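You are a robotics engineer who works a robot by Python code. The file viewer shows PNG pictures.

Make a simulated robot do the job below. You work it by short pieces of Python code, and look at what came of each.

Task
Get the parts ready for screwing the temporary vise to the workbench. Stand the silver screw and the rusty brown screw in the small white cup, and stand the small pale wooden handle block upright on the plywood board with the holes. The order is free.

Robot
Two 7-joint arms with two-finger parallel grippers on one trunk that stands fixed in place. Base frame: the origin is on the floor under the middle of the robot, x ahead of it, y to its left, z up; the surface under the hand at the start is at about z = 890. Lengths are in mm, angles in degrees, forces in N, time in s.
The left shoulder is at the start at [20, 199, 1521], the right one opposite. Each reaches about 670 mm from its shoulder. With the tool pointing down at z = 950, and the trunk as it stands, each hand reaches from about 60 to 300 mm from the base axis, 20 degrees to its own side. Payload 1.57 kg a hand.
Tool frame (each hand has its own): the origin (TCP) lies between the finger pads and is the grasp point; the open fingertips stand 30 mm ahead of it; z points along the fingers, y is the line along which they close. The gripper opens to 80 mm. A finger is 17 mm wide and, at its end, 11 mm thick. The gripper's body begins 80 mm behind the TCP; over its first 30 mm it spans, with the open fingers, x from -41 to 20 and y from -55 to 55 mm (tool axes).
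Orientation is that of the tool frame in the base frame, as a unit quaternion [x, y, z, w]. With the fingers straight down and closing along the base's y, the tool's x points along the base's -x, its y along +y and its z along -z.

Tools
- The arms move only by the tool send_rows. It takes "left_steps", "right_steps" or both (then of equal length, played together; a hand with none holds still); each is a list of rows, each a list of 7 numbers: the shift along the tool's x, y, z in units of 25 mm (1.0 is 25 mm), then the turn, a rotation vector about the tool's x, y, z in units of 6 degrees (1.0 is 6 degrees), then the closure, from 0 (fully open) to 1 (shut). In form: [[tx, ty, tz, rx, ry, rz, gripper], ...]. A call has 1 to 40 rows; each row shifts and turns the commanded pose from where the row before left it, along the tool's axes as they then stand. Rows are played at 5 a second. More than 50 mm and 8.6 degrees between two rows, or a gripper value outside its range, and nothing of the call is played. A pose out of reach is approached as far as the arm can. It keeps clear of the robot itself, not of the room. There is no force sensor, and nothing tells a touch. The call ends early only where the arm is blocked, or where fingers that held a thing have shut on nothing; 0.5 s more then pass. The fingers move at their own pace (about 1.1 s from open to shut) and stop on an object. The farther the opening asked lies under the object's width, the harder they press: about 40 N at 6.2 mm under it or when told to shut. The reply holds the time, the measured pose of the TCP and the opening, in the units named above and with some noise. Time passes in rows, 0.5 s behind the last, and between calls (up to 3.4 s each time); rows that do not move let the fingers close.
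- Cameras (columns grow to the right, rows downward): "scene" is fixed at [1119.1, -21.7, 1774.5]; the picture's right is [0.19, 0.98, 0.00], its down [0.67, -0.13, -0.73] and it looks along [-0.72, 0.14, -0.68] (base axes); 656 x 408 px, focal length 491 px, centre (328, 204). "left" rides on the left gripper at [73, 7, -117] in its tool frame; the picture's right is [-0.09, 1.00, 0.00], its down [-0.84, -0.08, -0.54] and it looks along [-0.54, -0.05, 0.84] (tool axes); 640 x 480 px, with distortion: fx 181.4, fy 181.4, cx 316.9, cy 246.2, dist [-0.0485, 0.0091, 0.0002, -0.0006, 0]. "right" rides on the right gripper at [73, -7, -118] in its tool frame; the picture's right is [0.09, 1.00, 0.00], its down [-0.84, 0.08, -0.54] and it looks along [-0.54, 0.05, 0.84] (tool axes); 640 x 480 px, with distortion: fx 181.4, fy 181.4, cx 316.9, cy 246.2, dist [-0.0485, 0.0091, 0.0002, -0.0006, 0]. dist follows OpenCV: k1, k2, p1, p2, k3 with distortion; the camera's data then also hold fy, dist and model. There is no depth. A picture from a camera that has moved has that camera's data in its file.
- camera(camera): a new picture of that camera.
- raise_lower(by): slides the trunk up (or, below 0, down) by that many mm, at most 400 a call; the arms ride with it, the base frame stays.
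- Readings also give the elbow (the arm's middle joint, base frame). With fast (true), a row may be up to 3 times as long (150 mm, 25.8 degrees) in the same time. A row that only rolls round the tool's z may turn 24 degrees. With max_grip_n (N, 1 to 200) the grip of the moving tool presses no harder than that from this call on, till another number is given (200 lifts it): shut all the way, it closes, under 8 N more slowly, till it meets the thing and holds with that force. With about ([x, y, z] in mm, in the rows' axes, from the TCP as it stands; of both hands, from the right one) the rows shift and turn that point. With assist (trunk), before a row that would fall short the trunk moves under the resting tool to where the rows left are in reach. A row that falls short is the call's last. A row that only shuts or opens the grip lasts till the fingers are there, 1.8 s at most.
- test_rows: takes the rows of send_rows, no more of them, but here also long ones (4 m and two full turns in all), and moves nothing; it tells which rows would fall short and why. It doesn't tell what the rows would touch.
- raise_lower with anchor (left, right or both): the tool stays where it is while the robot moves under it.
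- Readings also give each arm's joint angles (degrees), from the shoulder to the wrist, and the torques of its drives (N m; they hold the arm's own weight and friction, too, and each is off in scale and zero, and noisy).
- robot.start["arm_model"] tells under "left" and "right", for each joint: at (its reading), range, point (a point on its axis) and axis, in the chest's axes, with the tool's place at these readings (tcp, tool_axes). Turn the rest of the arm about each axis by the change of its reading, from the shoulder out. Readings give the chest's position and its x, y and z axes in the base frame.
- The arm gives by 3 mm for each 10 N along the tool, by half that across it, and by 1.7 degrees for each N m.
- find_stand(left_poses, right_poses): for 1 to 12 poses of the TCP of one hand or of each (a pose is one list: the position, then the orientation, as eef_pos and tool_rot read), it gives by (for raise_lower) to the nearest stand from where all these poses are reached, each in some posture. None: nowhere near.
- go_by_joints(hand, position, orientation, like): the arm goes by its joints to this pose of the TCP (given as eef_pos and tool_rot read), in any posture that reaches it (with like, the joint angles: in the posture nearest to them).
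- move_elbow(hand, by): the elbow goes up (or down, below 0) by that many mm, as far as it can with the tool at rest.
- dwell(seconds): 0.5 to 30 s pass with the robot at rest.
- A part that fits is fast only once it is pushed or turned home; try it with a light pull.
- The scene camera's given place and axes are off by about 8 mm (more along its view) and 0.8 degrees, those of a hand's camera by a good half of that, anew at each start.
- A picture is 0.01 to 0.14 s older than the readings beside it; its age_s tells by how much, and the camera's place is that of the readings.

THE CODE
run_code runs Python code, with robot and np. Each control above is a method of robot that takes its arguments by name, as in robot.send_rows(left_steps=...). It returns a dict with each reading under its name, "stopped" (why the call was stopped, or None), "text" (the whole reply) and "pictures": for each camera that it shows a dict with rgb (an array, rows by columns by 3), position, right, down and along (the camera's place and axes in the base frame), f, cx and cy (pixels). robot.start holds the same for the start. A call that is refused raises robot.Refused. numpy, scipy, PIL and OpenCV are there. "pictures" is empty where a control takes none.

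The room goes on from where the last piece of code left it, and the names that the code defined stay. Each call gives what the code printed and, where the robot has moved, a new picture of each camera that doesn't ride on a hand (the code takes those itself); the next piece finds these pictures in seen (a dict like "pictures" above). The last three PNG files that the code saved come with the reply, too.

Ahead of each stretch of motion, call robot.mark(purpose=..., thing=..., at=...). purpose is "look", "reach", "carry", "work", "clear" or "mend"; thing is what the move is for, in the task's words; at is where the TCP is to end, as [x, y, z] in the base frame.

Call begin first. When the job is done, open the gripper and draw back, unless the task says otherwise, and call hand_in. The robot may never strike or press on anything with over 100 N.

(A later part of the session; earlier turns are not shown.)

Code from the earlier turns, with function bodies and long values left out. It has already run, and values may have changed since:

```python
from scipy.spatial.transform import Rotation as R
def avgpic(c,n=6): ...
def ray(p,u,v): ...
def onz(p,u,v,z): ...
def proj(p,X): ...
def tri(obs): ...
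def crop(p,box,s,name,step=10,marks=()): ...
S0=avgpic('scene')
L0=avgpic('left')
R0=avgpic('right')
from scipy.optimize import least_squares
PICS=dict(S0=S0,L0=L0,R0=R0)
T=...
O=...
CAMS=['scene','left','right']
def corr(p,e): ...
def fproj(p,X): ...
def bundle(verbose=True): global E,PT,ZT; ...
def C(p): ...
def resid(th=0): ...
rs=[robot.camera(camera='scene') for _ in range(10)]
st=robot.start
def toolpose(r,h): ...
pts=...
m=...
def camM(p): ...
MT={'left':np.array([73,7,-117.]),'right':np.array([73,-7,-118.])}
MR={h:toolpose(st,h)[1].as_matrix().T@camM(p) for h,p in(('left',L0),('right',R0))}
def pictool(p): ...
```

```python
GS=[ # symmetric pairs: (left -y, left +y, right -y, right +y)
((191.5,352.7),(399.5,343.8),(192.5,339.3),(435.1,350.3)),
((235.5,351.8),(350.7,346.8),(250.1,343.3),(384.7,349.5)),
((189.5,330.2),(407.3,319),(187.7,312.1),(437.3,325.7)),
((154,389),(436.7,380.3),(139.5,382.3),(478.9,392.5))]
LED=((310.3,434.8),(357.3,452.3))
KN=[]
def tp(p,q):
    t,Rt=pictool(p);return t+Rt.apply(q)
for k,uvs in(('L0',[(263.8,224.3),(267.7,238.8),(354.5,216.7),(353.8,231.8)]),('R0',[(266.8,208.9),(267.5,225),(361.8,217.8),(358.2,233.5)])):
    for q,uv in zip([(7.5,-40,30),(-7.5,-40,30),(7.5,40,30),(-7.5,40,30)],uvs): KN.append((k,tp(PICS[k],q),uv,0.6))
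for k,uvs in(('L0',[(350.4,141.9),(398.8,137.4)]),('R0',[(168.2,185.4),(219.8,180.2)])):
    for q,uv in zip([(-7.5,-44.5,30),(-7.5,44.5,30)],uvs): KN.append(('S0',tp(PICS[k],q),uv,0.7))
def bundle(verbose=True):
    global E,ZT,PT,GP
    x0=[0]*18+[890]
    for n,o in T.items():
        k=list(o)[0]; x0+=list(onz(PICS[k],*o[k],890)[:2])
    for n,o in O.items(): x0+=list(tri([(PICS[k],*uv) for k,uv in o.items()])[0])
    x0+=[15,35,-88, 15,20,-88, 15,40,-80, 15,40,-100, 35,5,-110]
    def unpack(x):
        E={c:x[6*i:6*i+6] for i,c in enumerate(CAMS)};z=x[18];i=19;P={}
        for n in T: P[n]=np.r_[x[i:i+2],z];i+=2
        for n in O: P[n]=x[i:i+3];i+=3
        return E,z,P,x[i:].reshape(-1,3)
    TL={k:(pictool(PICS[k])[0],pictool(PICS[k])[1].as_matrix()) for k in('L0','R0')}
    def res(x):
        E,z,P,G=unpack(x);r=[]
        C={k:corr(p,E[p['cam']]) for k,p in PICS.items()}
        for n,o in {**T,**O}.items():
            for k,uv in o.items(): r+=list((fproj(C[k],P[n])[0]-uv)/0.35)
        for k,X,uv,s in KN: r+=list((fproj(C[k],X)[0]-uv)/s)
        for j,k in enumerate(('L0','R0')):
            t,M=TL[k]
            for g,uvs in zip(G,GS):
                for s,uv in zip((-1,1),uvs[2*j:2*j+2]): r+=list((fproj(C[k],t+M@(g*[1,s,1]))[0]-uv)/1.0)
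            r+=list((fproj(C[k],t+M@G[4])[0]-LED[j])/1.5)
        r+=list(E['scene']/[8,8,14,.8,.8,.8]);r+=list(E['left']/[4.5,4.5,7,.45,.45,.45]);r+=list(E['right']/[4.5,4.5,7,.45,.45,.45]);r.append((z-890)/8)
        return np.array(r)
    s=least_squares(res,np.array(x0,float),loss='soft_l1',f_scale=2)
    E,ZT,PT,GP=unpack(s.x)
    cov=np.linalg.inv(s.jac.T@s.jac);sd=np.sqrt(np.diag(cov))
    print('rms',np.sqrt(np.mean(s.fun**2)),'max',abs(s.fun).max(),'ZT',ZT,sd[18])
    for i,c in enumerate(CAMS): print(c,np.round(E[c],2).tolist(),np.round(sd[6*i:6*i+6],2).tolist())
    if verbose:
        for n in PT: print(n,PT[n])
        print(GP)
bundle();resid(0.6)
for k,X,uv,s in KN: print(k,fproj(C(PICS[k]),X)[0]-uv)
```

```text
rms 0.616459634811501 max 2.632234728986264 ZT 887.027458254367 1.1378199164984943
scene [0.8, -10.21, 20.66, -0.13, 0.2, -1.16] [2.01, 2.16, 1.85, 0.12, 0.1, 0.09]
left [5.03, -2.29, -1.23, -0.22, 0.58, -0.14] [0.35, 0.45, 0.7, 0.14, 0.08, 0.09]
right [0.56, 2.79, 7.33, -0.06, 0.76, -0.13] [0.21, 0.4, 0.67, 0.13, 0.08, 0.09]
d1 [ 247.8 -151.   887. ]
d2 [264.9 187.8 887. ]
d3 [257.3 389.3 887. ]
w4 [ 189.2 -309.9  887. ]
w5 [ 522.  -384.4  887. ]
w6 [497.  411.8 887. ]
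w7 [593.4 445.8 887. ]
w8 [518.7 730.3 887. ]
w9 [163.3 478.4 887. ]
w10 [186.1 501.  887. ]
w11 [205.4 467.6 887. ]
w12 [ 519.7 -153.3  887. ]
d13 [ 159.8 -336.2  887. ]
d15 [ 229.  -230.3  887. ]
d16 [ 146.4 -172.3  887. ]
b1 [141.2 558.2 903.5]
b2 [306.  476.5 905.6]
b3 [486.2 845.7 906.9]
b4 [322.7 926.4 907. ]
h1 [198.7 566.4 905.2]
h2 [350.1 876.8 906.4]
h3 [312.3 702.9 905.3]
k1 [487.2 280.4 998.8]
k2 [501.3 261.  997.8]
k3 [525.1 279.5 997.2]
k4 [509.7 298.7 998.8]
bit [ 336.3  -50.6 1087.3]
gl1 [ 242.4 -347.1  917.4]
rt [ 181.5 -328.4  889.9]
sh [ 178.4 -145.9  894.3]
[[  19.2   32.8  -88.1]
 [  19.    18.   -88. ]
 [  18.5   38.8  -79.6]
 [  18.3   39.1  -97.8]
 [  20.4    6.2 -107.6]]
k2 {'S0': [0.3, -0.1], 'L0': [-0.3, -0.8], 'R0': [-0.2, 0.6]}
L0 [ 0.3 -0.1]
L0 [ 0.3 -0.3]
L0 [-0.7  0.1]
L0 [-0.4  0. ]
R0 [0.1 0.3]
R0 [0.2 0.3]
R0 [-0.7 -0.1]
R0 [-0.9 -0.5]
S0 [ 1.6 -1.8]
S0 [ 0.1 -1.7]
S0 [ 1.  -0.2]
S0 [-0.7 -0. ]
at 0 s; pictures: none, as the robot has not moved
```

```python
cS,cL,cR=C(S0),C(L0),C(R0)
rimS=[(80+x/12-.5,290+y/12-.5) for x,y in[(302,490),(312,405),(360,325),(440,265),(520,230),(600,219),(690,240),(750,290),(768,360),(742,455),(690,520),(620,565),(540,598),(460,607),(380,585),(325,545)]]
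rimL=[(x/5-.5,y/5-.5) for x,y in[(647,1150),(680,1122),(740,1140),(785,1200),(750,1226),(680,1203)]]
rimR=[(130+x/5-.5,y/5-.5) for x,y in[(452,1085),(475,1043),(520,1028),(570,1050),(465,1125),(495,1150)]]
baseS=[(80+x/12-.5,290+y/12-.5) for x,y in[(510,722),(570,737),(650,725),(730,680),(778,605)]]
def cres(x):
    r=[]
    for p,pts in((cS,rimS),(cL,rimL),(cR,rimR)):
        r+=[np.linalg.norm(onz(p,u,v,x[2])[:2]-x[:2])-x[3] for u,v in pts]
    r+=[np.linalg.norm(onz(cS,u,v,ZT)[:2]-x[:2])-x[4] for u,v in baseS]
    return r
s=least_squares(cres,[520,-305,950,37,26]);print('cup',s.x,s.fun)
print('rusty head',tri([(cS,148.6,204.4),(cL,39,44)]))
print('silver tip',onz(cS,209.9,196.3,ZT+1))
print('lens end far',tri([(cS,164.8,224),(cR,253.7,58.5),(cL,97,112)]))
for z in(915,925,935): print('lens near',z,[onz(cS,u,v,z) for u,v in[(147,191),(152,187.5),(157,186.3),(163,188.5),(167,193)]])
print('frame',[onz(cS,u,v,ZT+5) for u,v in[(130,205),(140,201.5),(150,198),(160,197),(168,199),(175,205),(181,218),(177,228)]])
print('temple tip near',onz(cS,106,208.5,917))
print('chuck nose',tri([(cS,243.3,179),(cL,136,147),(cR,399,121)]))
print('drill rear top',[onz(cS,u,v,z) for u,v,z in[(249,123.5,1117),(236,135,1090),(263.5,133,1090)]])
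print('drill sides',[onz(cS,u,v,1088) for u,v in[(233.5,160),(261,155)]],[onz(cR,u,v,1088) for u,v in[(411,0),(487,0),(395,55),(385,105)]])
print('battery',[onz(cS,u,v,ZT) for u,v in[(237.5,234.5),(268.5,234)]],onz(cR,378,0,ZT+10))
crop(S0,(100,0,330,190),7,'a.png')
```

```text
cup [ 506.  -297.6  940.8   35.8   27.7] [ 0.5  0.5  1.   0.4  0.5  0.4 -0.1  0.  -0.2  0.2  0.6 -0.1  0.4  0.5
  0.   0.5  0.8 -1.4 -1.   1.8 -1.1  1.3 -0.5 -1.1  0.8 -0.5 -0.9 -3.2
 -0.1  0.1  0.3  0.5 -0.9]
rusty head (array([ 113. , -295.9,  890.5]), [0.48501117762591955, 0.4850111776260165])
silver tip [ 102.9 -141.2  888. ]
lens end far (array([ 220.6, -242.7,  918.3]), [0.8590742289677661, 0.48122111315121013, 0.4040293045812025])
lens near 915 [array([  87.6, -296.7,  915. ]), array([  75.6, -285.2,  915. ]), array([  72.8, -272.8,  915. ]), array([  84. , -256.9,  915. ]), array([ 103.5, -245.7,  915. ])]
lens near 925 [array([  99.4, -293.4,  925. ]), array([  87.6, -282. ,  925. ]), array([  84.8, -269.8,  925. ]), array([  95.9, -254.1,  925. ]), array([ 115.1, -243. ,  925. ])]
lens near 935 [array([ 111.3, -290.2,  935. ]), array([  99.6, -278.9,  935. ]), array([  96.8, -266.8,  935. ]), array([ 107.8, -251.3,  935. ]), array([ 126.8, -240.3,  935. ])]
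frame [array([ 109. , -342.3,  892. ]), array([  99.4, -318.5,  892. ]), array([  89.7, -294.2,  892. ]), array([  89.8, -268.9,  892. ]), array([ 101. , -247.9,  892. ]), array([ 127., -229.,  892.]), array([ 177.7, -212. ,  892. ]), array([ 211.6, -220.3,  892. ])]
temple tip near [ 140.9 -389.7  917. ]
chuck nose (array([ 294.7,  -43.5, 1093.1]), [2.393039855697157, 1.9348031191251747, 1.942293700976209])
drill rear top [array([ 121.8,  -18.6, 1117. ]), array([ 124.6,  -51.6, 1090. ]), array([ 126.2,   12.8, 1090. ])]
drill sides [array([ 216.4,  -61.1, 1088. ]), array([ 207.6,    0.4, 1088. ])] [array([ 209.2,  -61.6, 1088. ]), array([ 202.4,    3. , 1088. ]), array([ 243.6,  -64.3, 1088. ]), array([ 282.6,  -62.9, 1088. ])]
battery [array([252.3, -75.6, 887. ]), array([262.7,  -0.9, 887. ])] [128.6 -53.2 897. ]
at 0 s; pictures: a.png
```

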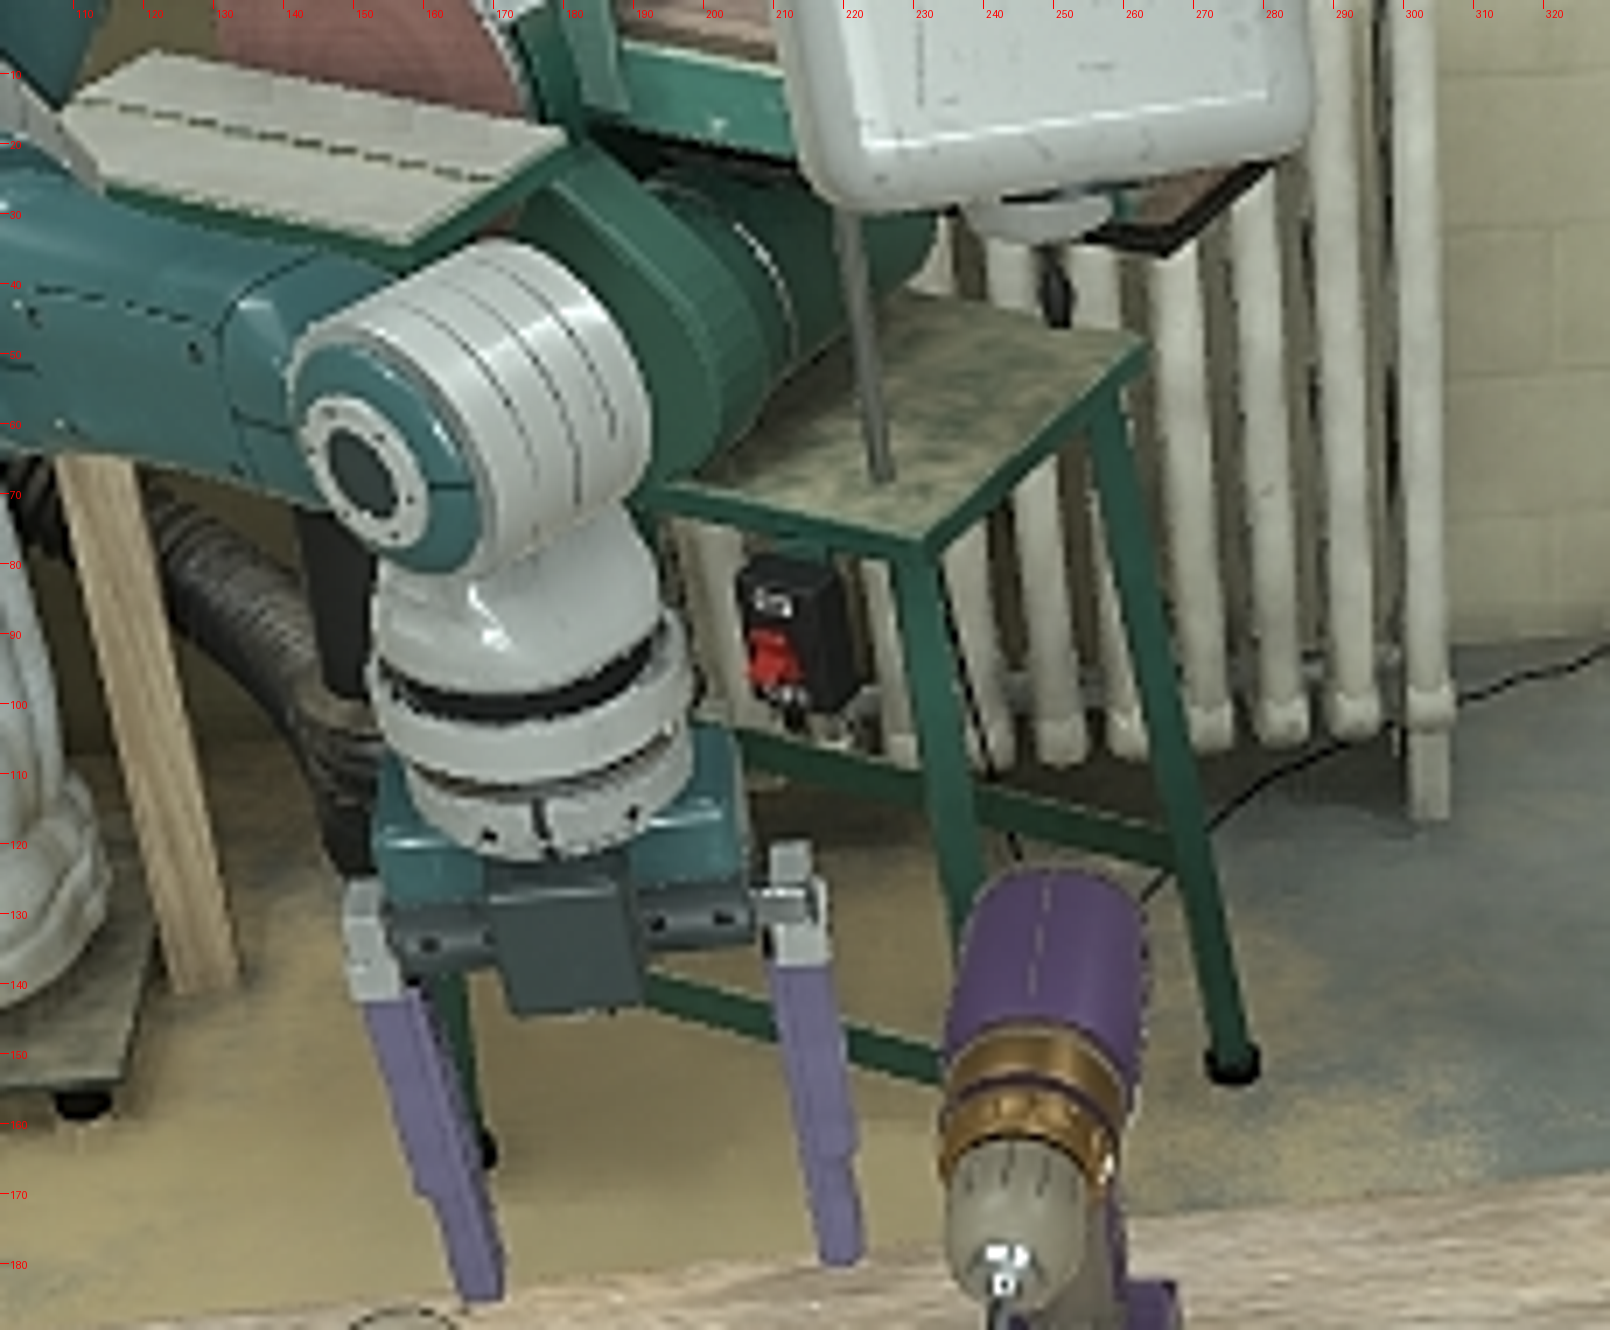

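```python
AM=st['arm_model']
def fk(h,q,chest):
    m=AM[h];Rm=np.eye(3);t=np.zeros(3);pts=[];axs=[]
    for i in range(7):
        p=np.array(m['point'][i]);a=np.array(m['axis'][i]);a=a/np.linalg.norm(a)
        pts.append(Rm@p+t+chest);axs.append(Rm@a)
        Q=R.from_rotvec(a*np.radians(q[i]-m['at'][i])).as_matrix()
        t=t+Rm@(p-Q@p);Rm=Rm@Q
    return Rm@np.array(m['tcp'])+t+chest,R.from_matrix(Rm@np.array(m['tool_axes']).T),np.array(pts),np.array(axs)
def ik(h,P,Rt,q0,chest,it=60):
    q=np.array(q0,float);rg=np.array(AM[h]['range'])
    for _ in range(it):
        p,r,pts,axs=fk(h,q,chest)
        e=np.r_[(P-p)/200,(Rt*r.inv()).as_rotvec()]
        if np.linalg.norm(e)<1e-4:break
        J=np.r_[np.cross(axs,p-pts).T/200,axs.T]
        for k in range(2):
            dq=np.degrees(J.T@np.linalg.solve(J@J.T+1e-3*np.eye(6),e))
            bad=((q<=rg[:,0]+1)&(dq<0))|((q>=rg[:,1]-1)&(dq>0))
            if not bad.any():break
            J[:,bad]=0
        dq*=min(1,10/max(1e-9,abs(dq).max()))
        q=np.clip(q+dq,rg[:,0]+1,rg[:,1]-1)
    return q,np.linalg.norm(e)*200
DOWN=R.from_quat([0,1,0,0])
def ori(yaw,tilt,lean=0): # tilt>0: fingers point toward azimuth yaw; lean about that azimuth
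    return R.from_euler('z',yaw,degrees=True)*R.from_euler('x',lean,degrees=True)*R.from_euler('y',-tilt,degrees=True)*DOWN
def tip2tcp(X,Rt,d=27): return np.array(X,float)-Rt.apply([0,0,d])
CUP=np.array([506,-297.6])
def u(az): return np.array([np.cos(np.radians(az)),np.sin(np.radians(az)),0])
Rs=ori(-3.6,-25);Ps=tip2tcp([165,-145,891.5],Rs)
Rc1=ori(-11,45);Pc1=tip2tcp(np.r_[CUP,950]+21*u(-11),Rc1)
Rr=ori(-25.4,15);Pr=tip2tcp([126,-302,891.5],Rr)
Rc2=ori(-191,-55);Pc2=tip2tcp(np.r_[CUP,950]+21*u(-11),Rc2)
Rb=ori(38,45);Pb=np.array([505.8,279.9,975])-Rb.apply([0,0,15]);Pp=np.array([265,600,993])-Rb.apply([0,0,15])
def pz(P,Rt): return [float(v) for v in list(P)+list(Rt.as_quat())]
r=robot.find_stand(left_poses=[pz(Pb,Rb),pz(Pp,Rb)],right_poses=[pz(Ps,Rs),pz(Pc1,Rc1),pz(Pr,Rr),pz(Pc2,Rc2)]);print(r)
def sim(h,q,keys,chest,n=12):
    for (Pa,oa),(Pb_,ob) in zip(keys[:-1],keys[1:]):
        worst=0;jump=0
        for s in np.linspace(0,1,n+1)[1:]:
            q2,e=ik(h,np.array(Pa)*(1-s)+np.array(Pb_)*s,ori(*(np.array(oa)*(1-s)+np.array(ob)*s)),q,chest);worst=max(worst,e);jump=max(jump,abs(q2-q).max());q=q2
        pts=fk(h,q,chest)[2]
        print(np.array(Pb_),ob,q,'err',round(worst,1),'jump',round(jump),'elb',pts[3],'wr',pts[5])
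    return q
up=np.array([0,0,1.])
for dz in(-150,-180):
    ch=np.array([-1.4,0,1520+dz]);print(dz)
    sim('right',st['right_joint angles'],[([381.5,-128,1208+dz],(0,0)),(Ps,(-3.6,-25)),(Ps+[40,-30,90],(-3.6,-20)),(Pc1+80*up,(-11,45)),(Pc1,(-11,45)),(Pc1+[-50,0,60],(-11,45)),(Pr+80*up,(-25,15)),(Pr,(-25,15)),(Pr+90*up,(-25,15)),(Pc2+80*up,(-191,-55)),(Pc2,(-191,-55))],ch)
    sim('left',st['left_joint angles'],[([377,208,1268+dz],(0,0)),(Pb-Rb.apply([0,0,70]),(38,45)),(Pb,(38,45)),(Pb+50*up,(38,45)),(Pp+30*up,(38,45)),(Pp,(38,45)),(Pp-Rb.apply([0,0,80]),(38,45))],ch)
```

```text
{'stopped': None, 'text': 'by: -200.0', 'by': -200.0, 'pictures': {}}
-150
[ 176.4 -145.7  916. ] (-3.6, -25) [  30.7   33.5  -71.8   89.4 -117.1   86.4 -124.9] err 0.0 jump 2 elb [ 134.6 -310.3 1191. ] wr [ 264.9 -151.3 1106.3]
[ 216.4 -175.7 1006. ] (-3.6, -20) [  39.1   44.2  -64.9  106.6 -109.5   97.2 -120.5] err 0.0 jump 2 elb [ 145.7 -348.8 1231.2] wr [ 288.1 -180.2 1203.3]
[ 507.9 -298.  1049.1] (-11, 45) [  44.3   43.8  -58.    77.9 -155.7   48.8 -125.5] err 0.0 jump 6 elb [ 159.7 -348.6 1245.2] wr [ 362.1 -269.6 1197.6]
[ 507.9 -298.   969.1] (-11, 45) [  41.    33.1  -60.9   55.2 -163.    32.2 -122.6] err 0.0 jump 3 elb [ 167.8 -310.5 1217.8] wr [ 362.1 -269.6 1117.6]
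[ 457.9 -298.  1029.1] (-11, 45) [  54.2   55.1  -86.4   91.8 -162.9   46.3  -98. ] err 0.1 jump 4 elb [ 147.9 -380.2 1278.9] wr [ 312.1 -269.6 1177.6]
[ 119.7 -299.   997.6] (-25, 15) [ -59.6   34.    13.7  143.  -161.8   72.  -133.3] err 3.0 jump 46 elb [-136.7 -337.7 1249.5] wr [  71.3 -278.1 1198.1]
[ 119.7 -299.   917.6] (-25, 15) [ -46.4    4.    19.6  122.4 -163.    64.9 -169.7] err 10.3 jump 11 elb [-136.8 -224.6 1188.1] wr [  66.3 -285.  1120.5]
[ 119.7 -299.  1007.6] (-25, 15) [ -56.9   26.5   18.3  143.  -158.2   75.5 -143.2] err 11.1 jump 7 elb [-144.1 -313.1 1234.4] wr [  74.1 -284.6 1202.1]
[ 504.9 -297.4 1045.5] (-191, -55) [  52.1   48.6  -76.3   79.7 -163.    41.5   73.5] err 19.0 jump 106 elb [ 162.2 -361.5 1265.9] wr [ 349.3 -273.9 1183.5]
[ 504.9 -297.4  965.5] (-191, -55) [  41.8  -17.    77.3   55.  -163.    27.6  -85.3] err 24.5 jump 50 elb [ 180.3 -153.2 1197.8] wr [ 333.6 -264.5 1081.2]
[ 458.4  242.9 1035.1] (38, 45) [ 49.3  31.8 -73.5  84.6  11.2 -82.2  95.8] err 0.0 jump 6 elb [ 187.6  303.8 1234.5] wr [ 341.4  151.6 1183.7]
[497.4 273.4 985.6] (38, 45) [ 50.   23.3 -74.3  55.   10.7 -61.3  92.6] err 0.0 jump 3 elb [ 199.1  270.2 1227.7] wr [ 380.4  182.  1134.2]
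[ 497.4  273.4 1035.6] (38, 45) [ 53.2  29.8 -72.4  69.9  14.5 -71.6  89.5] err 0.0 jump 2 elb [ 199.5  296.2 1244.6] wr [ 380.4  182.  1184.2]
[ 256.6  593.5 1033.6] (38, 45) [ 24.6  93.8 -82.4  84.2 -18.2 -17.2 139.4] err 0.0 jump 16 elb [  25.8  439.3 1362.5] wr [ 139.7  502.1 1182.2]
[ 256.6  593.5 1003.6] (38, 45) [ 23.7  87.5 -84.3  77.2 -27.6 -17.7 149.1] err 0.0 jump 1 elb [  35.7  436.7 1337.5] wr [ 139.7  502.1 1152.2]
[ 212.1  558.6 1060.2] (38, 45) [ 22.2 106.2 -87.7 104.9 -26.7 -27.9 149.6] err 0.0 jump 3 elb [   3.8  435.9 1409. ] wr [  95.1  467.2 1208.8]
-180
[ 176.4 -145.7  916. ] (-3.6, -25) [  32.3   36.5  -70.3   97.5 -114.9   90.8 -120.7] err 0.0 jump 3 elb [ 136.5 -321.4 1169.7] wr [ 264.9 -151.3 1106.3]
[ 216.4 -175.7 1006. ] (-3.6, -20) [  41.5   45.7  -62.5  111.5 -105.6  101.5 -117.3] err 0.0 jump 2 elb [ 149.3 -353.9 1210.4] wr [ 288.1 -180.2 1203.3]
[ 507.9 -298.  1049.1] (-11, 45) [  46.4   46.4  -56.5   83.4 -152.6   54.  -127.1] err 0.0 jump 6 elb [ 159.5 -357.  1225.7] wr [ 362.1 -269.6 1197.6]
[ 507.9 -298.   969.1] (-11, 45) [  41.1   37.7  -58.5   65.5 -160.7   39.4 -124.4] err 0.0 jump 2 elb [ 162.2 -327.5 1196. ] wr [ 362.1 -269.6 1117.6]
[ 457.9 -298.  1029.1] (-11, 45) [  36.    53.9  -55.1   97.6 -159.5   55.1 -117.6] err 0.0 jump 3 elb [ 123.7 -379.6 1220.8] wr [ 312.1 -269.6 1177.6]
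[ 119.7 -299.   997.6] (-25, 15) [  71.3  100.9 -135.3  143.  -163.    51.4  -85.1] err 26.2 jump 45 elb [ -13.2 -437.3 1331.2] wr [  81.  -300.1 1183.6]
[ 119.7 -299.   917.6] (-25, 15) [ -49.7    8.8   18.5  130.8 -163.    70.3 -162.5] err 25.8 jump 162 elb [-144.5 -243.9 1168.9] wr [  69.2 -282.5 1121.1]
[ 119.7 -299.  1007.6] (-25, 15) [ -64.8   44.    25.2  143.  -145.    69.6 -131.7] err 33.0 jump 7 elb [-120.  -373.  1248.5] wr [  85.  -308.6 1191.2]
[ 504.9 -297.4 1045.5] (-191, -55) [  66.4   52.   -94.3   86.7 -163.    43.9   85.3] err 13.2 jump 108 elb [ 171.5 -371.4 1271. ] wr [ 344.5 -267.7 1177.4]
[ 504.9 -297.4  965.5] (-191, -55) [  35.6  -19.9   64.5   65.5 -163.    31.5  -73. ] err 24.5 jump 59 elb [ 163.4 -139.9 1157.1] wr [ 327.  -262.2 1069.1]
[ 458.4  242.9 1035.1] (38, 45) [ 52.5  34.1 -72.9  90.3  14.5 -87.   94.3] err 0.0 jump 6 elb [ 191.5  312.3 1217. ] wr [ 341.4  151.6 1183.7]
[497.4 273.4 985.6] (38, 45) [ 52.1  27.7 -73.9  64.8  13.3 -67.7  91.1] err 0.0 jump 3 elb [ 199.5  287.7 1208.6] wr [ 380.4  182.  1134.2]
[ 497.4  273.4 1035.6] (38, 45) [ 56.   32.6 -71.9  76.3  17.4 -76.6  87.9] err 0.0 jump 1 elb [ 201.4  306.8 1226.7] wr [ 380.4  182.  1184.2]
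[ 256.6  593.5 1033.6] (38, 45) [ 33.3  99.7 -86.6  90.   -4.3 -16.2 124.3] err 0.0 jump 10 elb [  12.   439.1 1352.9] wr [ 139.7  502.1 1182.2]
[ 256.6  593.5 1003.6] (38, 45) [ 36.6  93.8 -93.5  84.2 -16.4 -16.9 136.6] err 0.0 jump 1 elb [  23.3  439.3 1330.9] wr [ 139.7  502.1 1152.2]
[ 212.1  558.6 1060.2] (38, 45) [ 35.4 112.5 -93.2 109.6 -14.6 -23.6 133.7] err 0.0 jump 2 elb [ -21.7  429.9 1394.2] wr [  95.1  467.3 1208.8]
at 0 s; pictures: scene
```

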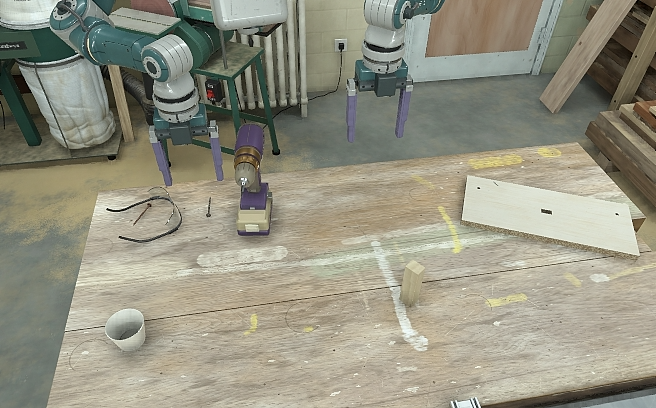

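```python
def ikfix(h,P,Rt,q0,chest,j=2,it=80):
    q=np.array(q0,float)
    for _ in range(it):
        p,r,pts,axs=fk(h,q,chest)
        e=np.r_[(P-p)/200,(Rt*r.inv()).as_rotvec()]
        if np.linalg.norm(e)<1e-4:break
        J=np.r_[np.cross(axs,p-pts).T/200,axs.T];J[:,j]=0
        dq=np.degrees(J.T@np.linalg.solve(J@J.T+1e-3*np.eye(6),e));dq*=min(1,10/max(1e-9,abs(dq).max()));q+=dq
    return q,np.linalg.norm(e)*200
def scan(name,X,o,q0,ch,h='right'):
    Rt=ori(*o);P=tip2tcp(X,Rt);print(name,o,X)
    q=np.array(q0,float)
    for j3 in(-80,-55,-30,-5,20):
        q[2]=j3;q,e=ikfix(h,P,Rt,q,ch);print('   ',np.round(q),round(e,1),np.round(fk(h,q,ch)[2][3]))
ch=np.array([-1.4,0,1520-140])
for o in((-25,0),(-25,15)):
    for z in(891,951): scan('rusty',[126,-302,z],o,[0,55,-80,120,-150,50,-100],ch)
for az in(-11,-35):
    for t in(45,60): scan('cup',np.r_[CUP,950]+21*u(az),(az,t),[50,35,-80,55,-160,40,-100],ch)
```

```text
rusty (-25, 0) [126, -302, 891]
    [  14.   75.  -80.  115. -146.   46.  -93.] 0.0 [  45. -423. 1296.]
    [  -7.   72.  -55.  115. -145.   50. -101.] 0.0 [  23. -420. 1285.]
    [ -26.   65.  -30.  115. -144.   57. -112.] 0.0 [ -11. -409. 1267.]
    [ -37.   44.   -5.  115. -148.   70. -133.] 0.0 [ -65. -363. 1225.]
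    [ -32.    8.   20.  115. -163.   87. -170.] 0.0 [ -84. -239. 1166.]
rusty (-25, 0) [126, -302, 951]
    [  20.   86.  -80.  130. -141.   51.  -93.] 0.0 [  37. -436. 1342.]
    [  -4.   85.  -55.  130. -140.   53.  -95.] 0.0 [  30. -436. 1338.]
    [ -28.   83.  -30.  130. -140.   55.  -98.] 0.0 [  18. -434. 1331.]
    [ -45.   69.   -5.  130. -139.   65. -112.] 0.0 [ -26. -421. 1299.]
    [ -86.  100.   20.  130. -144.   45.  -81.] 0.0 [  71. -433. 1359.]
rusty (-25, 15) [126, -302, 891]
    [   3.   73.  -80.  120. -182.   53.  -67.] 0.0 [  27. -420. 1284.]
    [ -19.   70.  -55.  120. -180.   53.  -77.] 0.0 [  -0. -416. 1278.]
    [ -38.   61.  -30.  120. -177.   53.  -93.] 0.0 [ -41. -402. 1266.]
    [ -49.   38.   -5.  120. -172.   56. -125.] 0.0 [-107. -344. 1235.]
    [ -44.   -1.   20.  120. -169.   63. -172.] 0.0 [-129. -205. 1190.]
rusty (-25, 15) [126, -302, 951]
    [   5.   84.  -80.  136. -179.   58.  -68.] 0.0 [  28. -434. 1330.]
    [ -19.   83.  -55.  136. -178.   58.  -71.] 0.0 [  17. -434. 1327.]
    [ -41.   79.  -30.  136. -176.   59.  -78.] 0.0 [  -3. -431. 1321.]
    [ -58.   61.   -5.  136. -171.   61. -101.] 0.0 [ -67. -407. 1295.]
    [-101.  105.   20.  136. -183.   59.  -50.] 0.0 [  82. -428. 1342.]
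cup (-11, 45) [ 526.6 -301.6  950. ]
    [  48.   33.  -80.   51. -162.   27. -108.] 0.0 [ 182. -309. 1242.]
    [  39.   30.  -55.   51. -165.   30. -127.] 0.0 [ 167. -300. 1219.]
    [  31.   23.  -30.   51. -169.   33. -147.] 0.0 [ 155. -279. 1199.]
    [  28.   12.   -5.   51. -175.   34. -168.] 0.0 [ 151. -248. 1186.]
    [  29.    1.   20.   51. -182.   35. -190.] 0.0 [ 158. -213. 1184.]
cup (-11, 60) [ 526.6 -301.6  950. ]
    [  41.   31.  -80.   48. -213.   28.  -61.] 0.0 [ 164. -300. 1217.]
    [  31.   28.  -55.   48. -217.   23.  -79.] 0.0 [ 147. -291. 1199.]
    [  25.   21.  -30.   48. -216.   17. -103.] 0.0 [ 134. -272. 1182.]
    [  21.   11.   -5.   48. -200.   11. -144.] 0.0 [ 128. -243. 1170.]
    [  23.    1.   20.   48. -163.   11. -207.] 0.0 [ 134. -211. 1169.]
cup (-35, 45) [ 523.2 -309.6  950. ]
    [  51.   20.  -80.   38. -166.   46.  -89.] 0.0 [ 204. -257. 1238.]
    [  44.   17.  -55.   38. -181.   46. -100.] 0.0 [ 193. -249. 1221.]
    [  39.   11.  -30.   38. -196.   45. -112.] 0.0 [ 184. -233. 1209.]
    [  36.    4.   -5.   38. -212.   42. -123.] 0.0 [ 180. -212. 1202.]
    [  37.   -5.   20.   38. -228.   36. -134.] 0.0 [ 183. -189. 1204.]
cup (-35, 60) [ 523.2 -309.6  950. ]
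    [  45.   13.  -80.   29. -196.   46.  -64.] 0.0 [ 190. -227. 1214.]
    [  39.   11.  -55.   29. -214.   43.  -72.] 0.0 [ 182. -222. 1205.]
    [  35.    6.  -30.   29. -233.   39.  -79.] 0.0 [ 175. -212. 1198.]
    [  33.    0.   -5.   29. -254.   33.  -84.] 0.0 [ 172. -198. 1195.]
    [  34.   -6.   20.   29. -277.   26.  -86.] 0.0 [ 173. -184. 1196.]
at 0 s; pictures: none, as the robot has not moved
```

```python
from scipy.spatial.transform import Slerp
def leanR(phi,th): return R.from_rotvec(np.cross(up,u(phi))*np.radians(th))
def simR(h,q,keys,chest,n=15):
    for (Pa,Ra),(Pq,Rq) in zip(keys[:-1],keys[1:]):
        worst=0;jump=0;sl=Slerp([0,1],R.concatenate([Ra,Rq]));qs=[]
        for s in np.linspace(0,1,n+1)[1:]:
            q2,e=ik(h,np.array(Pa)*(1-s)+np.array(Pq)*s,sl(s),q,chest);worst=max(worst,e);jump=max(jump,abs(q2-q).max());q=q2;qs.append(q)
        pts=fk(h,q,chest)[2]
        print(np.array(Pq),np.round(q),'min j5',round(np.min(qs,0)[4]),'err',round(worst,1),'jump',round(jump),'elb',np.round(pts[3]),'wr',np.round(pts[5]))
    return q
ch=np.array([-1.4,0,1350.])
Rs=ori(-3.6,-30);Ps=tip2tcp([161,-145,895],Rs)
Rc1=leanR(-50,25)*ori(-5,60);Pc1=tip2tcp(np.r_[CUP,948]+28*u(-50),Rc1)
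Rr=ori(-25.4,0);Pr=tip2tcp([127,-302.5,891],Rr)
Rc2=leanR(25,27)*ori(-191,-90);Pc2=tip2tcp(np.r_[CUP,946]+28*u(25),Rc2)
print(Rc1.apply(up),Rc2.apply(up))
q=simR('right',st['right_joint angles'],[([381.5,-128,1038],DOWN),(Ps-Rs.apply([0,0,45]),Rs),(Ps,Rs),(Ps+[50,-25,80],Rs),(Pc1+75*up,Rc1),(Pc1,Rc1),(Pc1-Rc1.apply([0,0,70]),Rc1),(Pr+[50,0,65],Rr),(Pr+[10,0,40],Rr),(Pr,Rr),(Pr+[10,0,45],Rr),(Pr+[90,0,100],Rr)],ch)
q2,e=ik('right',Pc2+85*up,Rc2,[41,40,-75,70,-30,-35,-61],ch);print(q2,e)
for s in np.linspace(0,1,11):
    p,r,pts,_=fk('right',q*(1-s)+q2*s,ch);print(p,np.round(r.apply(up),2).tolist(),np.round(r.apply([-1,0,0]),2).tolist(),pts[5])
simR('right',q2,[(Pc2+85*up,Rc2),(Pc2,Rc2),(Pc2-Rc2.apply([0,0,80])+30*up,Rc2)],ch)
```

```text
[ 0.7  0.1 -0.7] [ 0.9 -0.2 -0.4]
[ 196.9 -147.3  957.4] [  38.   34.  -67.   93. -107.   99. -124.] min j5 -119 err 0.0 jump 1 elb [ 155. -314. 1189.] wr [ 302. -154. 1139.]
[ 174.5 -145.8  918.4] [  33.   33.  -70.   89. -112.   92. -126.] min j5 -112 err 0.0 jump 0 elb [ 141. -310. 1175.] wr [ 279. -152. 1100.]
[ 224.5 -170.8  998.4] [  43.   38.  -64.   93. -102.  105. -126.] min j5 -111 err 0.0 jump 1 elb [ 167. -326. 1210.] wr [ 329. -177. 1180.]
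[ 505.4 -322.6 1042.2] [  40.   49.  -46.   71. -119.   38. -155.] min j5 -120 err 0.0 jump 6 elb [ 143. -368. 1232.] wr [ 360. -350. 1192.]
[ 505.4 -322.6  967.2] [  46.   42.  -67.   49.  -96.   19. -171.] min j5 -119 err 0.0 jump 15 elb [ 165. -341. 1223.] wr [ 360. -350. 1117.]
[ 457.1 -331.7 1017.1] [  41.   62.  -65.   82. -123.   24. -137.] min j5 -123 err 0.0 jump 4 elb [ 113. -400. 1257.] wr [ 312. -359. 1167.]
[ 177.  -302.5  983. ] [  27.   85.  -71.  129. -124.   61. -102.] min j5 -129 err 0.0 jump 5 elb [  46. -435. 1314.] wr [ 177. -302. 1193.]
[ 137.  -302.5  958. ] [  20.   87.  -77.  131. -137.   53.  -95.] min j5 -137 err 0.0 jump 1 elb [  38. -436. 1315.] wr [ 137. -302. 1168.]
[ 127.  -302.5  918. ] [  17.   80.  -80.  122. -143.   49.  -92.] min j5 -143 err 0.0 jump 1 elb [  42. -430. 1289.] wr [ 127. -302. 1128.]
[ 137.  -302.5  963. ] [  21.   88.  -77.  132. -136.   54.  -95.] min j5 -143 err 0.0 jump 1 elb [  37. -437. 1319.] wr [ 137. -302. 1173.]
[ 217.  -302.5 1018. ] [  35.   83.  -65.  126. -114.   70. -108.] min j5 -134 err 0.0 jump 2 elb [  58. -433. 1312.] wr [ 217. -302. 1228.]
[ 48.7  44.4 -84.6  82.8 -20.  -52.6 -89.3] 0.01194514715593096
[ 217.  -302.5 1018. ] [0.0, 0.0, -1.0] [0.9, -0.43, 0.0] [ 217.  -302.5 1228. ]
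[ 237.1 -245.5 1012.5] [0.04, 0.26, -0.96] [0.84, -0.53, -0.11] [ 228.2 -300.7 1214.9]
[ 265.3 -196.3 1019.9] [0.12, 0.48, -0.87] [0.76, -0.61, -0.23] [ 239.2 -297.6 1202. ]
[ 301.3 -159.7 1035.4] [0.24, 0.64, -0.73] [0.64, -0.67, -0.37] [ 250.  -293.1 1189.3]
[ 343.2 -138.8 1053.7] [0.39, 0.71, -0.59] [0.5, -0.7, -0.51] [ 260.5 -287.4 1176.9]
[ 387.7 -134.5 1069.6] [0.56, 0.7, -0.45] [0.34, -0.69, -0.64] [ 270.8 -280.5 1165.1]
[ 430.6 -145.7 1079.3] [0.71, 0.6, -0.36] [0.17, -0.64, -0.75] [ 280.7 -272.4 1153.9]
[ 467.5 -169.9 1080.4] [0.84, 0.45, -0.3] [0.0, -0.56, -0.83] [ 290.4 -263.4 1143.5]
[ 494.3 -203.1 1073. ] [0.93, 0.24, -0.29] [-0.16, -0.45, -0.88] [ 299.8 -253.6 1134. ]
[ 508.  -241.2 1058.8] [0.95, 0.01, -0.32] [-0.3, -0.33, -0.9] [ 308.9 -242.9 1125.5]
[ 507.  -279.6 1040.9] [0.9, -0.23, -0.37] [-0.41, -0.19, -0.89] [ 317.7 -231.7 1118.1]
[ 507.  -279.6  955.9] [ 42.  29. -86.  52. -38. -42. -69.] min j5 -38 err 0.0 jump 3 elb [ 167. -292. 1185.] wr [ 318. -232. 1033.]
[ 434.9 -261.4 1015.3] [ 38.  49. -86.  97. -29. -65. -85.] min j5 -37 err 0.0 jump 4 elb [ 130. -361. 1212.] wr [ 246. -213. 1092.]
at 0 s; pictures: none, as the robot has not moved
```

```python
from scipy.interpolate import PchipInterpolator
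CMD={}
LAST=[st]
def sync(r,h,g=None):
    P,Rt=toolpose(r,h);CMD[h]=[P,Rt,CMD[h][2] if (g is None and h in CMD) else (g or 0)]
def plan(h,keys,v=36,w=7.0,nmin=3):
    # keys: (P,R,closure); a smooth path through them, eased at both ends
    K=[tuple(CMD[h])]+list(keys)
    d=[max(np.linalg.norm(np.array(b[0])-a[0])/v,np.degrees((b[1]*a[1].inv()).magnitude())/w,0.3) for a,b in zip(K[:-1],K[1:])]
    s=np.r_[0,np.cumsum(d)];n=max(nmin,int(np.ceil(s[-1]))+2)
    sp=np.ones(n);sp[0]=sp[-1]=0.35
    if n>4: sp[1]=sp[-2]=0.75
    ts=np.clip(np.cumsum(sp)/sp.sum()*s[-1],0,s[-1])
    fp=PchipInterpolator(s,np.array([k[0] for k in K],float));fr=Slerp(s,R.concatenate([k[1] for k in K]))
    P,Rt=K[0][0],K[0][1];rows=[]
    for t in ts:
        P2,R2=fp(t),fr(t)
        rows.append([float(x) for x in np.r_[Rt.inv().apply(P2-P)/25,np.degrees((Rt.inv()*R2).as_rotvec())/6,np.interp(t,s,[k[2] for k in K])]]);P,Rt=P2,R2
    return rows
def show(r,h):
    P,Rt=toolpose(r,h)
    print(h,'stopped',r['stopped'],'t',r['t'],'pos',P,'err',P-CMD[h][0],'rot err',np.degrees((Rt*CMD[h][1].inv()).as_rotvec()),'grip',r[h+'_grip_width'],'q',r[h+'_joint angles'],'tq',r[h+'_joint torques'],'chest',r['chest position'])
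def go(h,keys,v=36,w=7.0,nmin=3,**kw):
    rows=plan(h,keys,v,w,nmin)
    r=robot.send_rows(**{h+'_steps':rows},**kw)
    CMD[h]=[np.array(keys[-1][0],float),keys[-1][1],keys[-1][2]];LAST[0]=r;show(r,h)
    if r['stopped']: print(r['text'])
    return r
def grip(h,g,**kw):
    r=robot.send_rows(**{h+'_steps':[[0,0,0,0,0,0,g]]},**kw);CMD[h][2]=g;LAST[0]=r;show(r,h);return r
def test(h,keys,**kw):
    r=robot.test_rows(**{h+'_steps':plan(h,keys,**kw)});print(r['text']);return r
def pic(c,name):
    p=robot.camera(camera=c)['pictures'][c];p['cam']=c;PICS[name]=p;return p
def fl(P): return [round(float(x),1) for x in P]
Rb=ori(37.5,45);BK=np.array([505.8,279.9,972]);Pb=BK-Rb.apply([0,0,10]);Pb0=Pb-Rb.apply([0,0,55])
robot.mark(purpose='reach',thing='small pale wooden handle block',at=fl(Pb))
r=robot.raise_lower(by=-170);print(r['text']);LAST[0]=r
sync(r,'left',0);sync(r,'right',0)
test('left',[(Pb0,Rb,0.3),(Pb,Rb,0.3)])
```

```text
t: 2.7
left_eef_pos: [378.3, 209.3, 1097.2]
left_tool_rot: [-0.001, 1.0, 0.0, 0.0]
left_grip_width: 79.9
left_joint angles: [65.3, 41.5, -63.4, 90.5, 71.6, -99.3, 43.3]
left_joint torques: [8.18, -0.07, 4.71, 1.87, -0.06, 0.12, -0.13]
left_elbow: [202.1, 337.9, 1281.2]
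right_eef_pos: [382.1, -128.1, 1039.6]
right_tool_rot: [0.0, 1.0, 0.0, 0.0]
right_grip_width: 80.0
right_joint angles: [58.6, 25.1, -64.6, 81.7, -119.5, 95.5, -131.3]
right_joint torques: [8.62, -0.42, 1.97, 1.11, -0.12, -0.08, -0.01]
right_elbow: [216.0, -278.0, 1244.2]
trunk travel left (down, up): [-726.0, 514.0]
chest position: [0.1, 0.8, 1349.9]
chest axes: [[1.0, 0.0, 0.0], [0.0, 1.0, 0.0], [0.0, 0.0, 1.0]]
every row is in reach
at 3 s; pictures: scene
```

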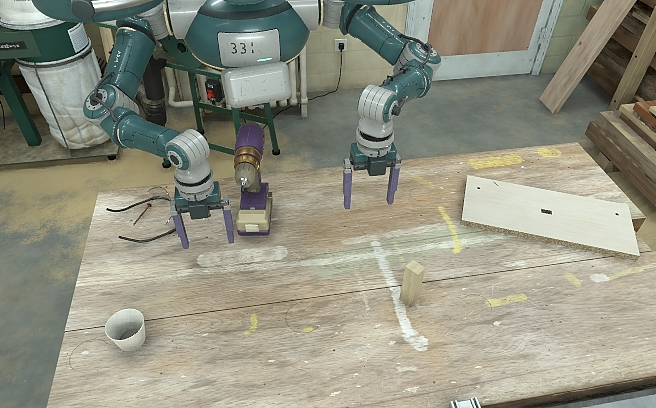

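```python
L1=pic('left','L1');R1=pic('right','R1')
print(pictool(L1)[0],pictool(R1)[0])
def mk(p,names=None):
    c=C(p);return [tuple(fproj(c,PT[n])[0]) for n in (names or PT) if (PT[n]-c['position'])@c['along']>20]
crop(L1,(160,0,640,320),4,'a.png',marks=mk(L1))
def circ(p,c,z,r,n=24,col='red'): return [(*fproj(C(p),np.r_[c,z]+r*u(a))[0],col) for a in np.arange(n)*360/n]
crop(R1,(40,0,520,320),4,'b.png',marks=mk(R1)+circ(R1,CUP,940.8,35.8)+circ(R1,CUP,887,27.7,col='blue'))
```

```text
[ 377.   207.8 1098.8] [ 381.4 -126.5 1039.8]
at 3 s; pictures: a.png, b.png
```

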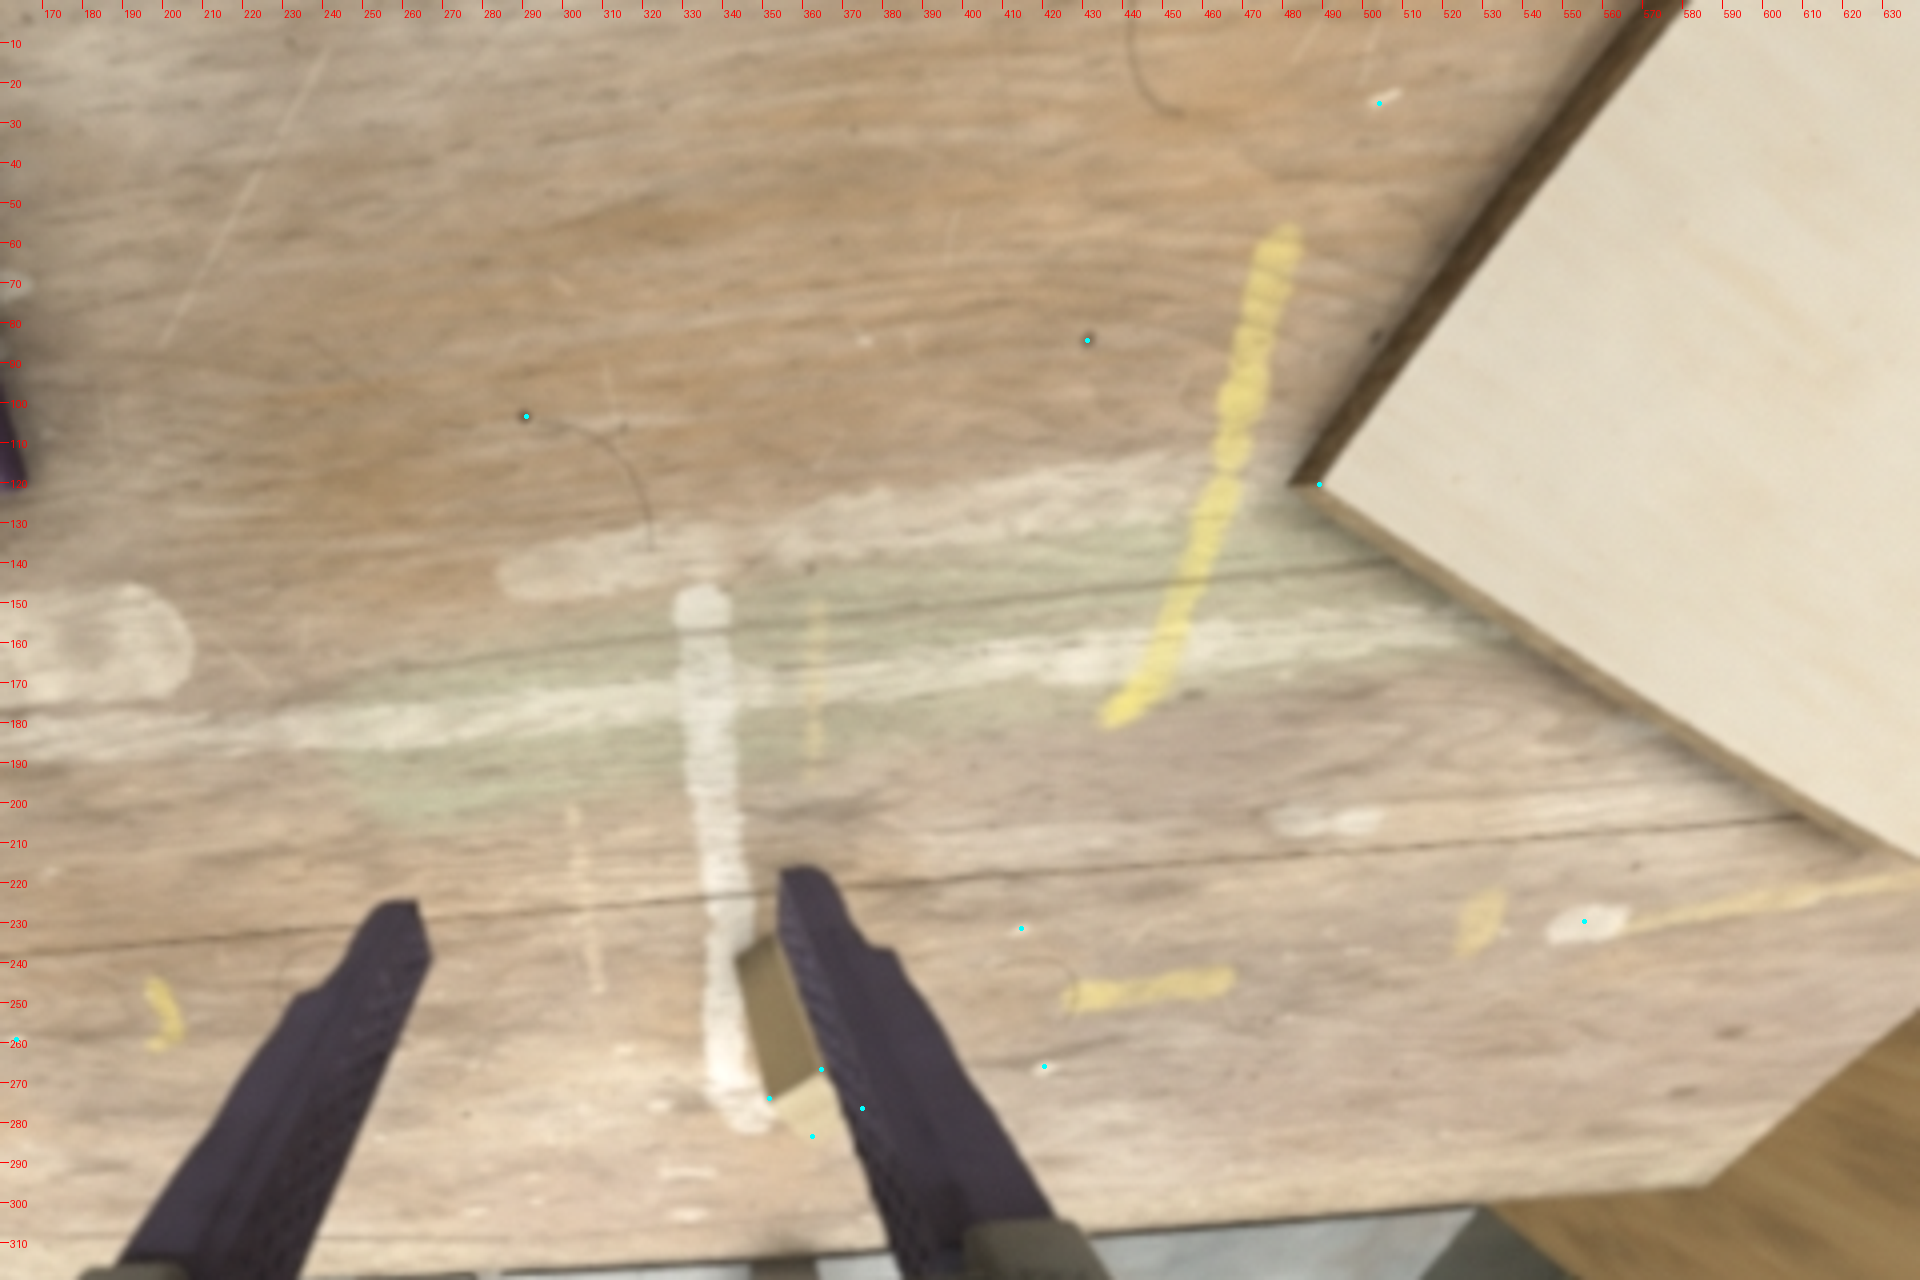

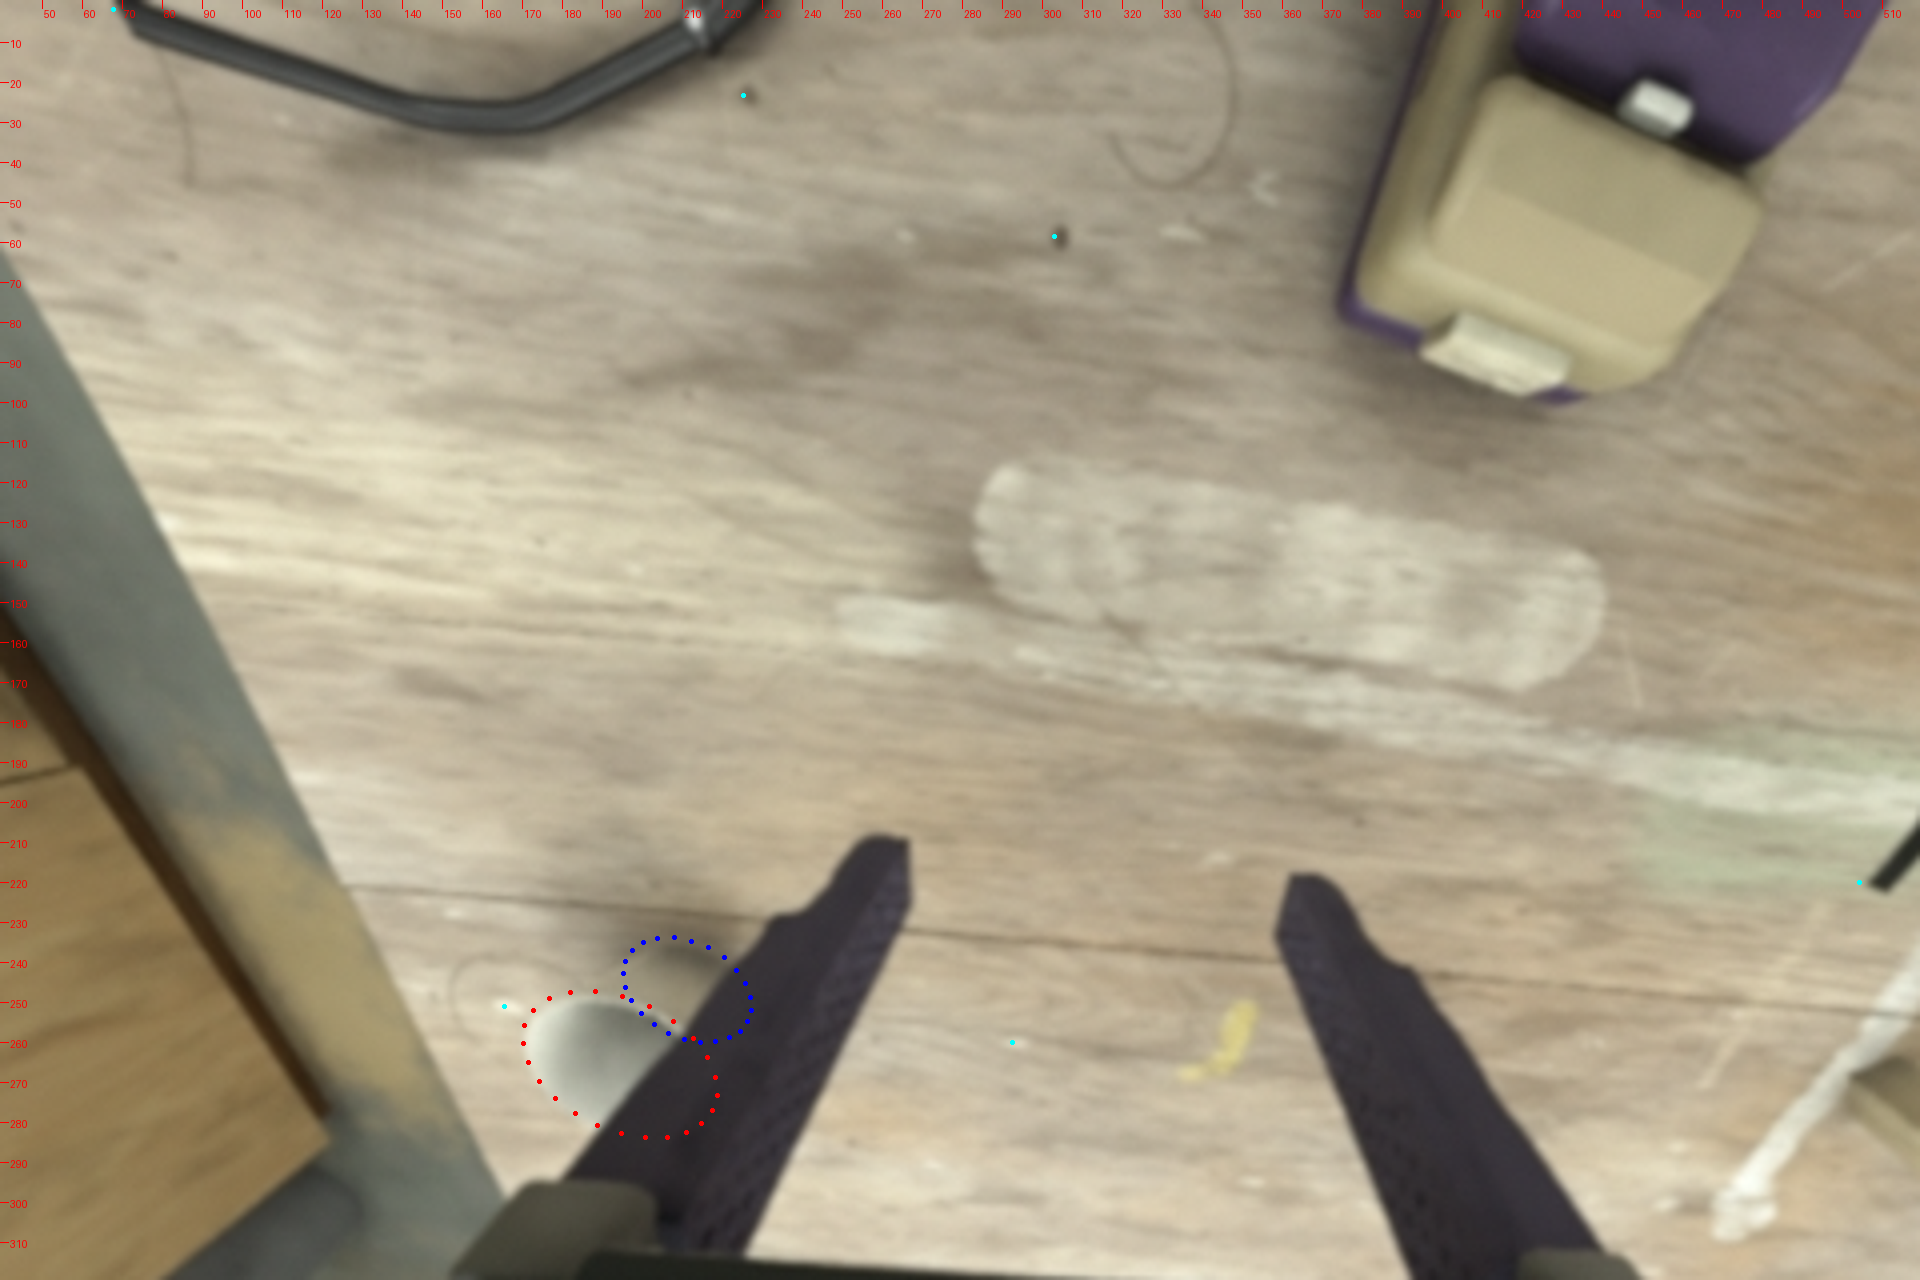

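```python
CMD['left']=[np.array([377.6,208.6,1097.6]),R.from_quat([-0.0007,1,0,0]),0]
CMD['right']=[np.array([382,-127.2,1039.2]),DOWN,0]
r=go('left',[(Pb0,Rb,0.3),(Pb,Rb,0.3)],v=25)
L2=pic('left','L2');print(pictool(L2)[0])
m=mk(L2)+[(*fproj(C(L2),np.r_[PT[k][:2],ZT])[0],'red') for k in('k1','k2')]
crop(L2,(160,100,480,340),5,'a.png',marks=m)
```

```text
left stopped None t 5.8 pos [500.3 276.8 978.1] err [ 0.1  1.2 -1. ] rot err [ 0.1 -0.  -0.1] grip 55.0 q [50.3, 25.3, -72.8, 58.6, 11.3, -62.9, 90.6] tq [9.37, 0.82, 3.85, 2.7, -0.49, -0.06, -0.08] chest [0.1, 0.8, 1349.9]
[498.7 276.7 977.7]
at 6 s; pictures: scene, a.png
```

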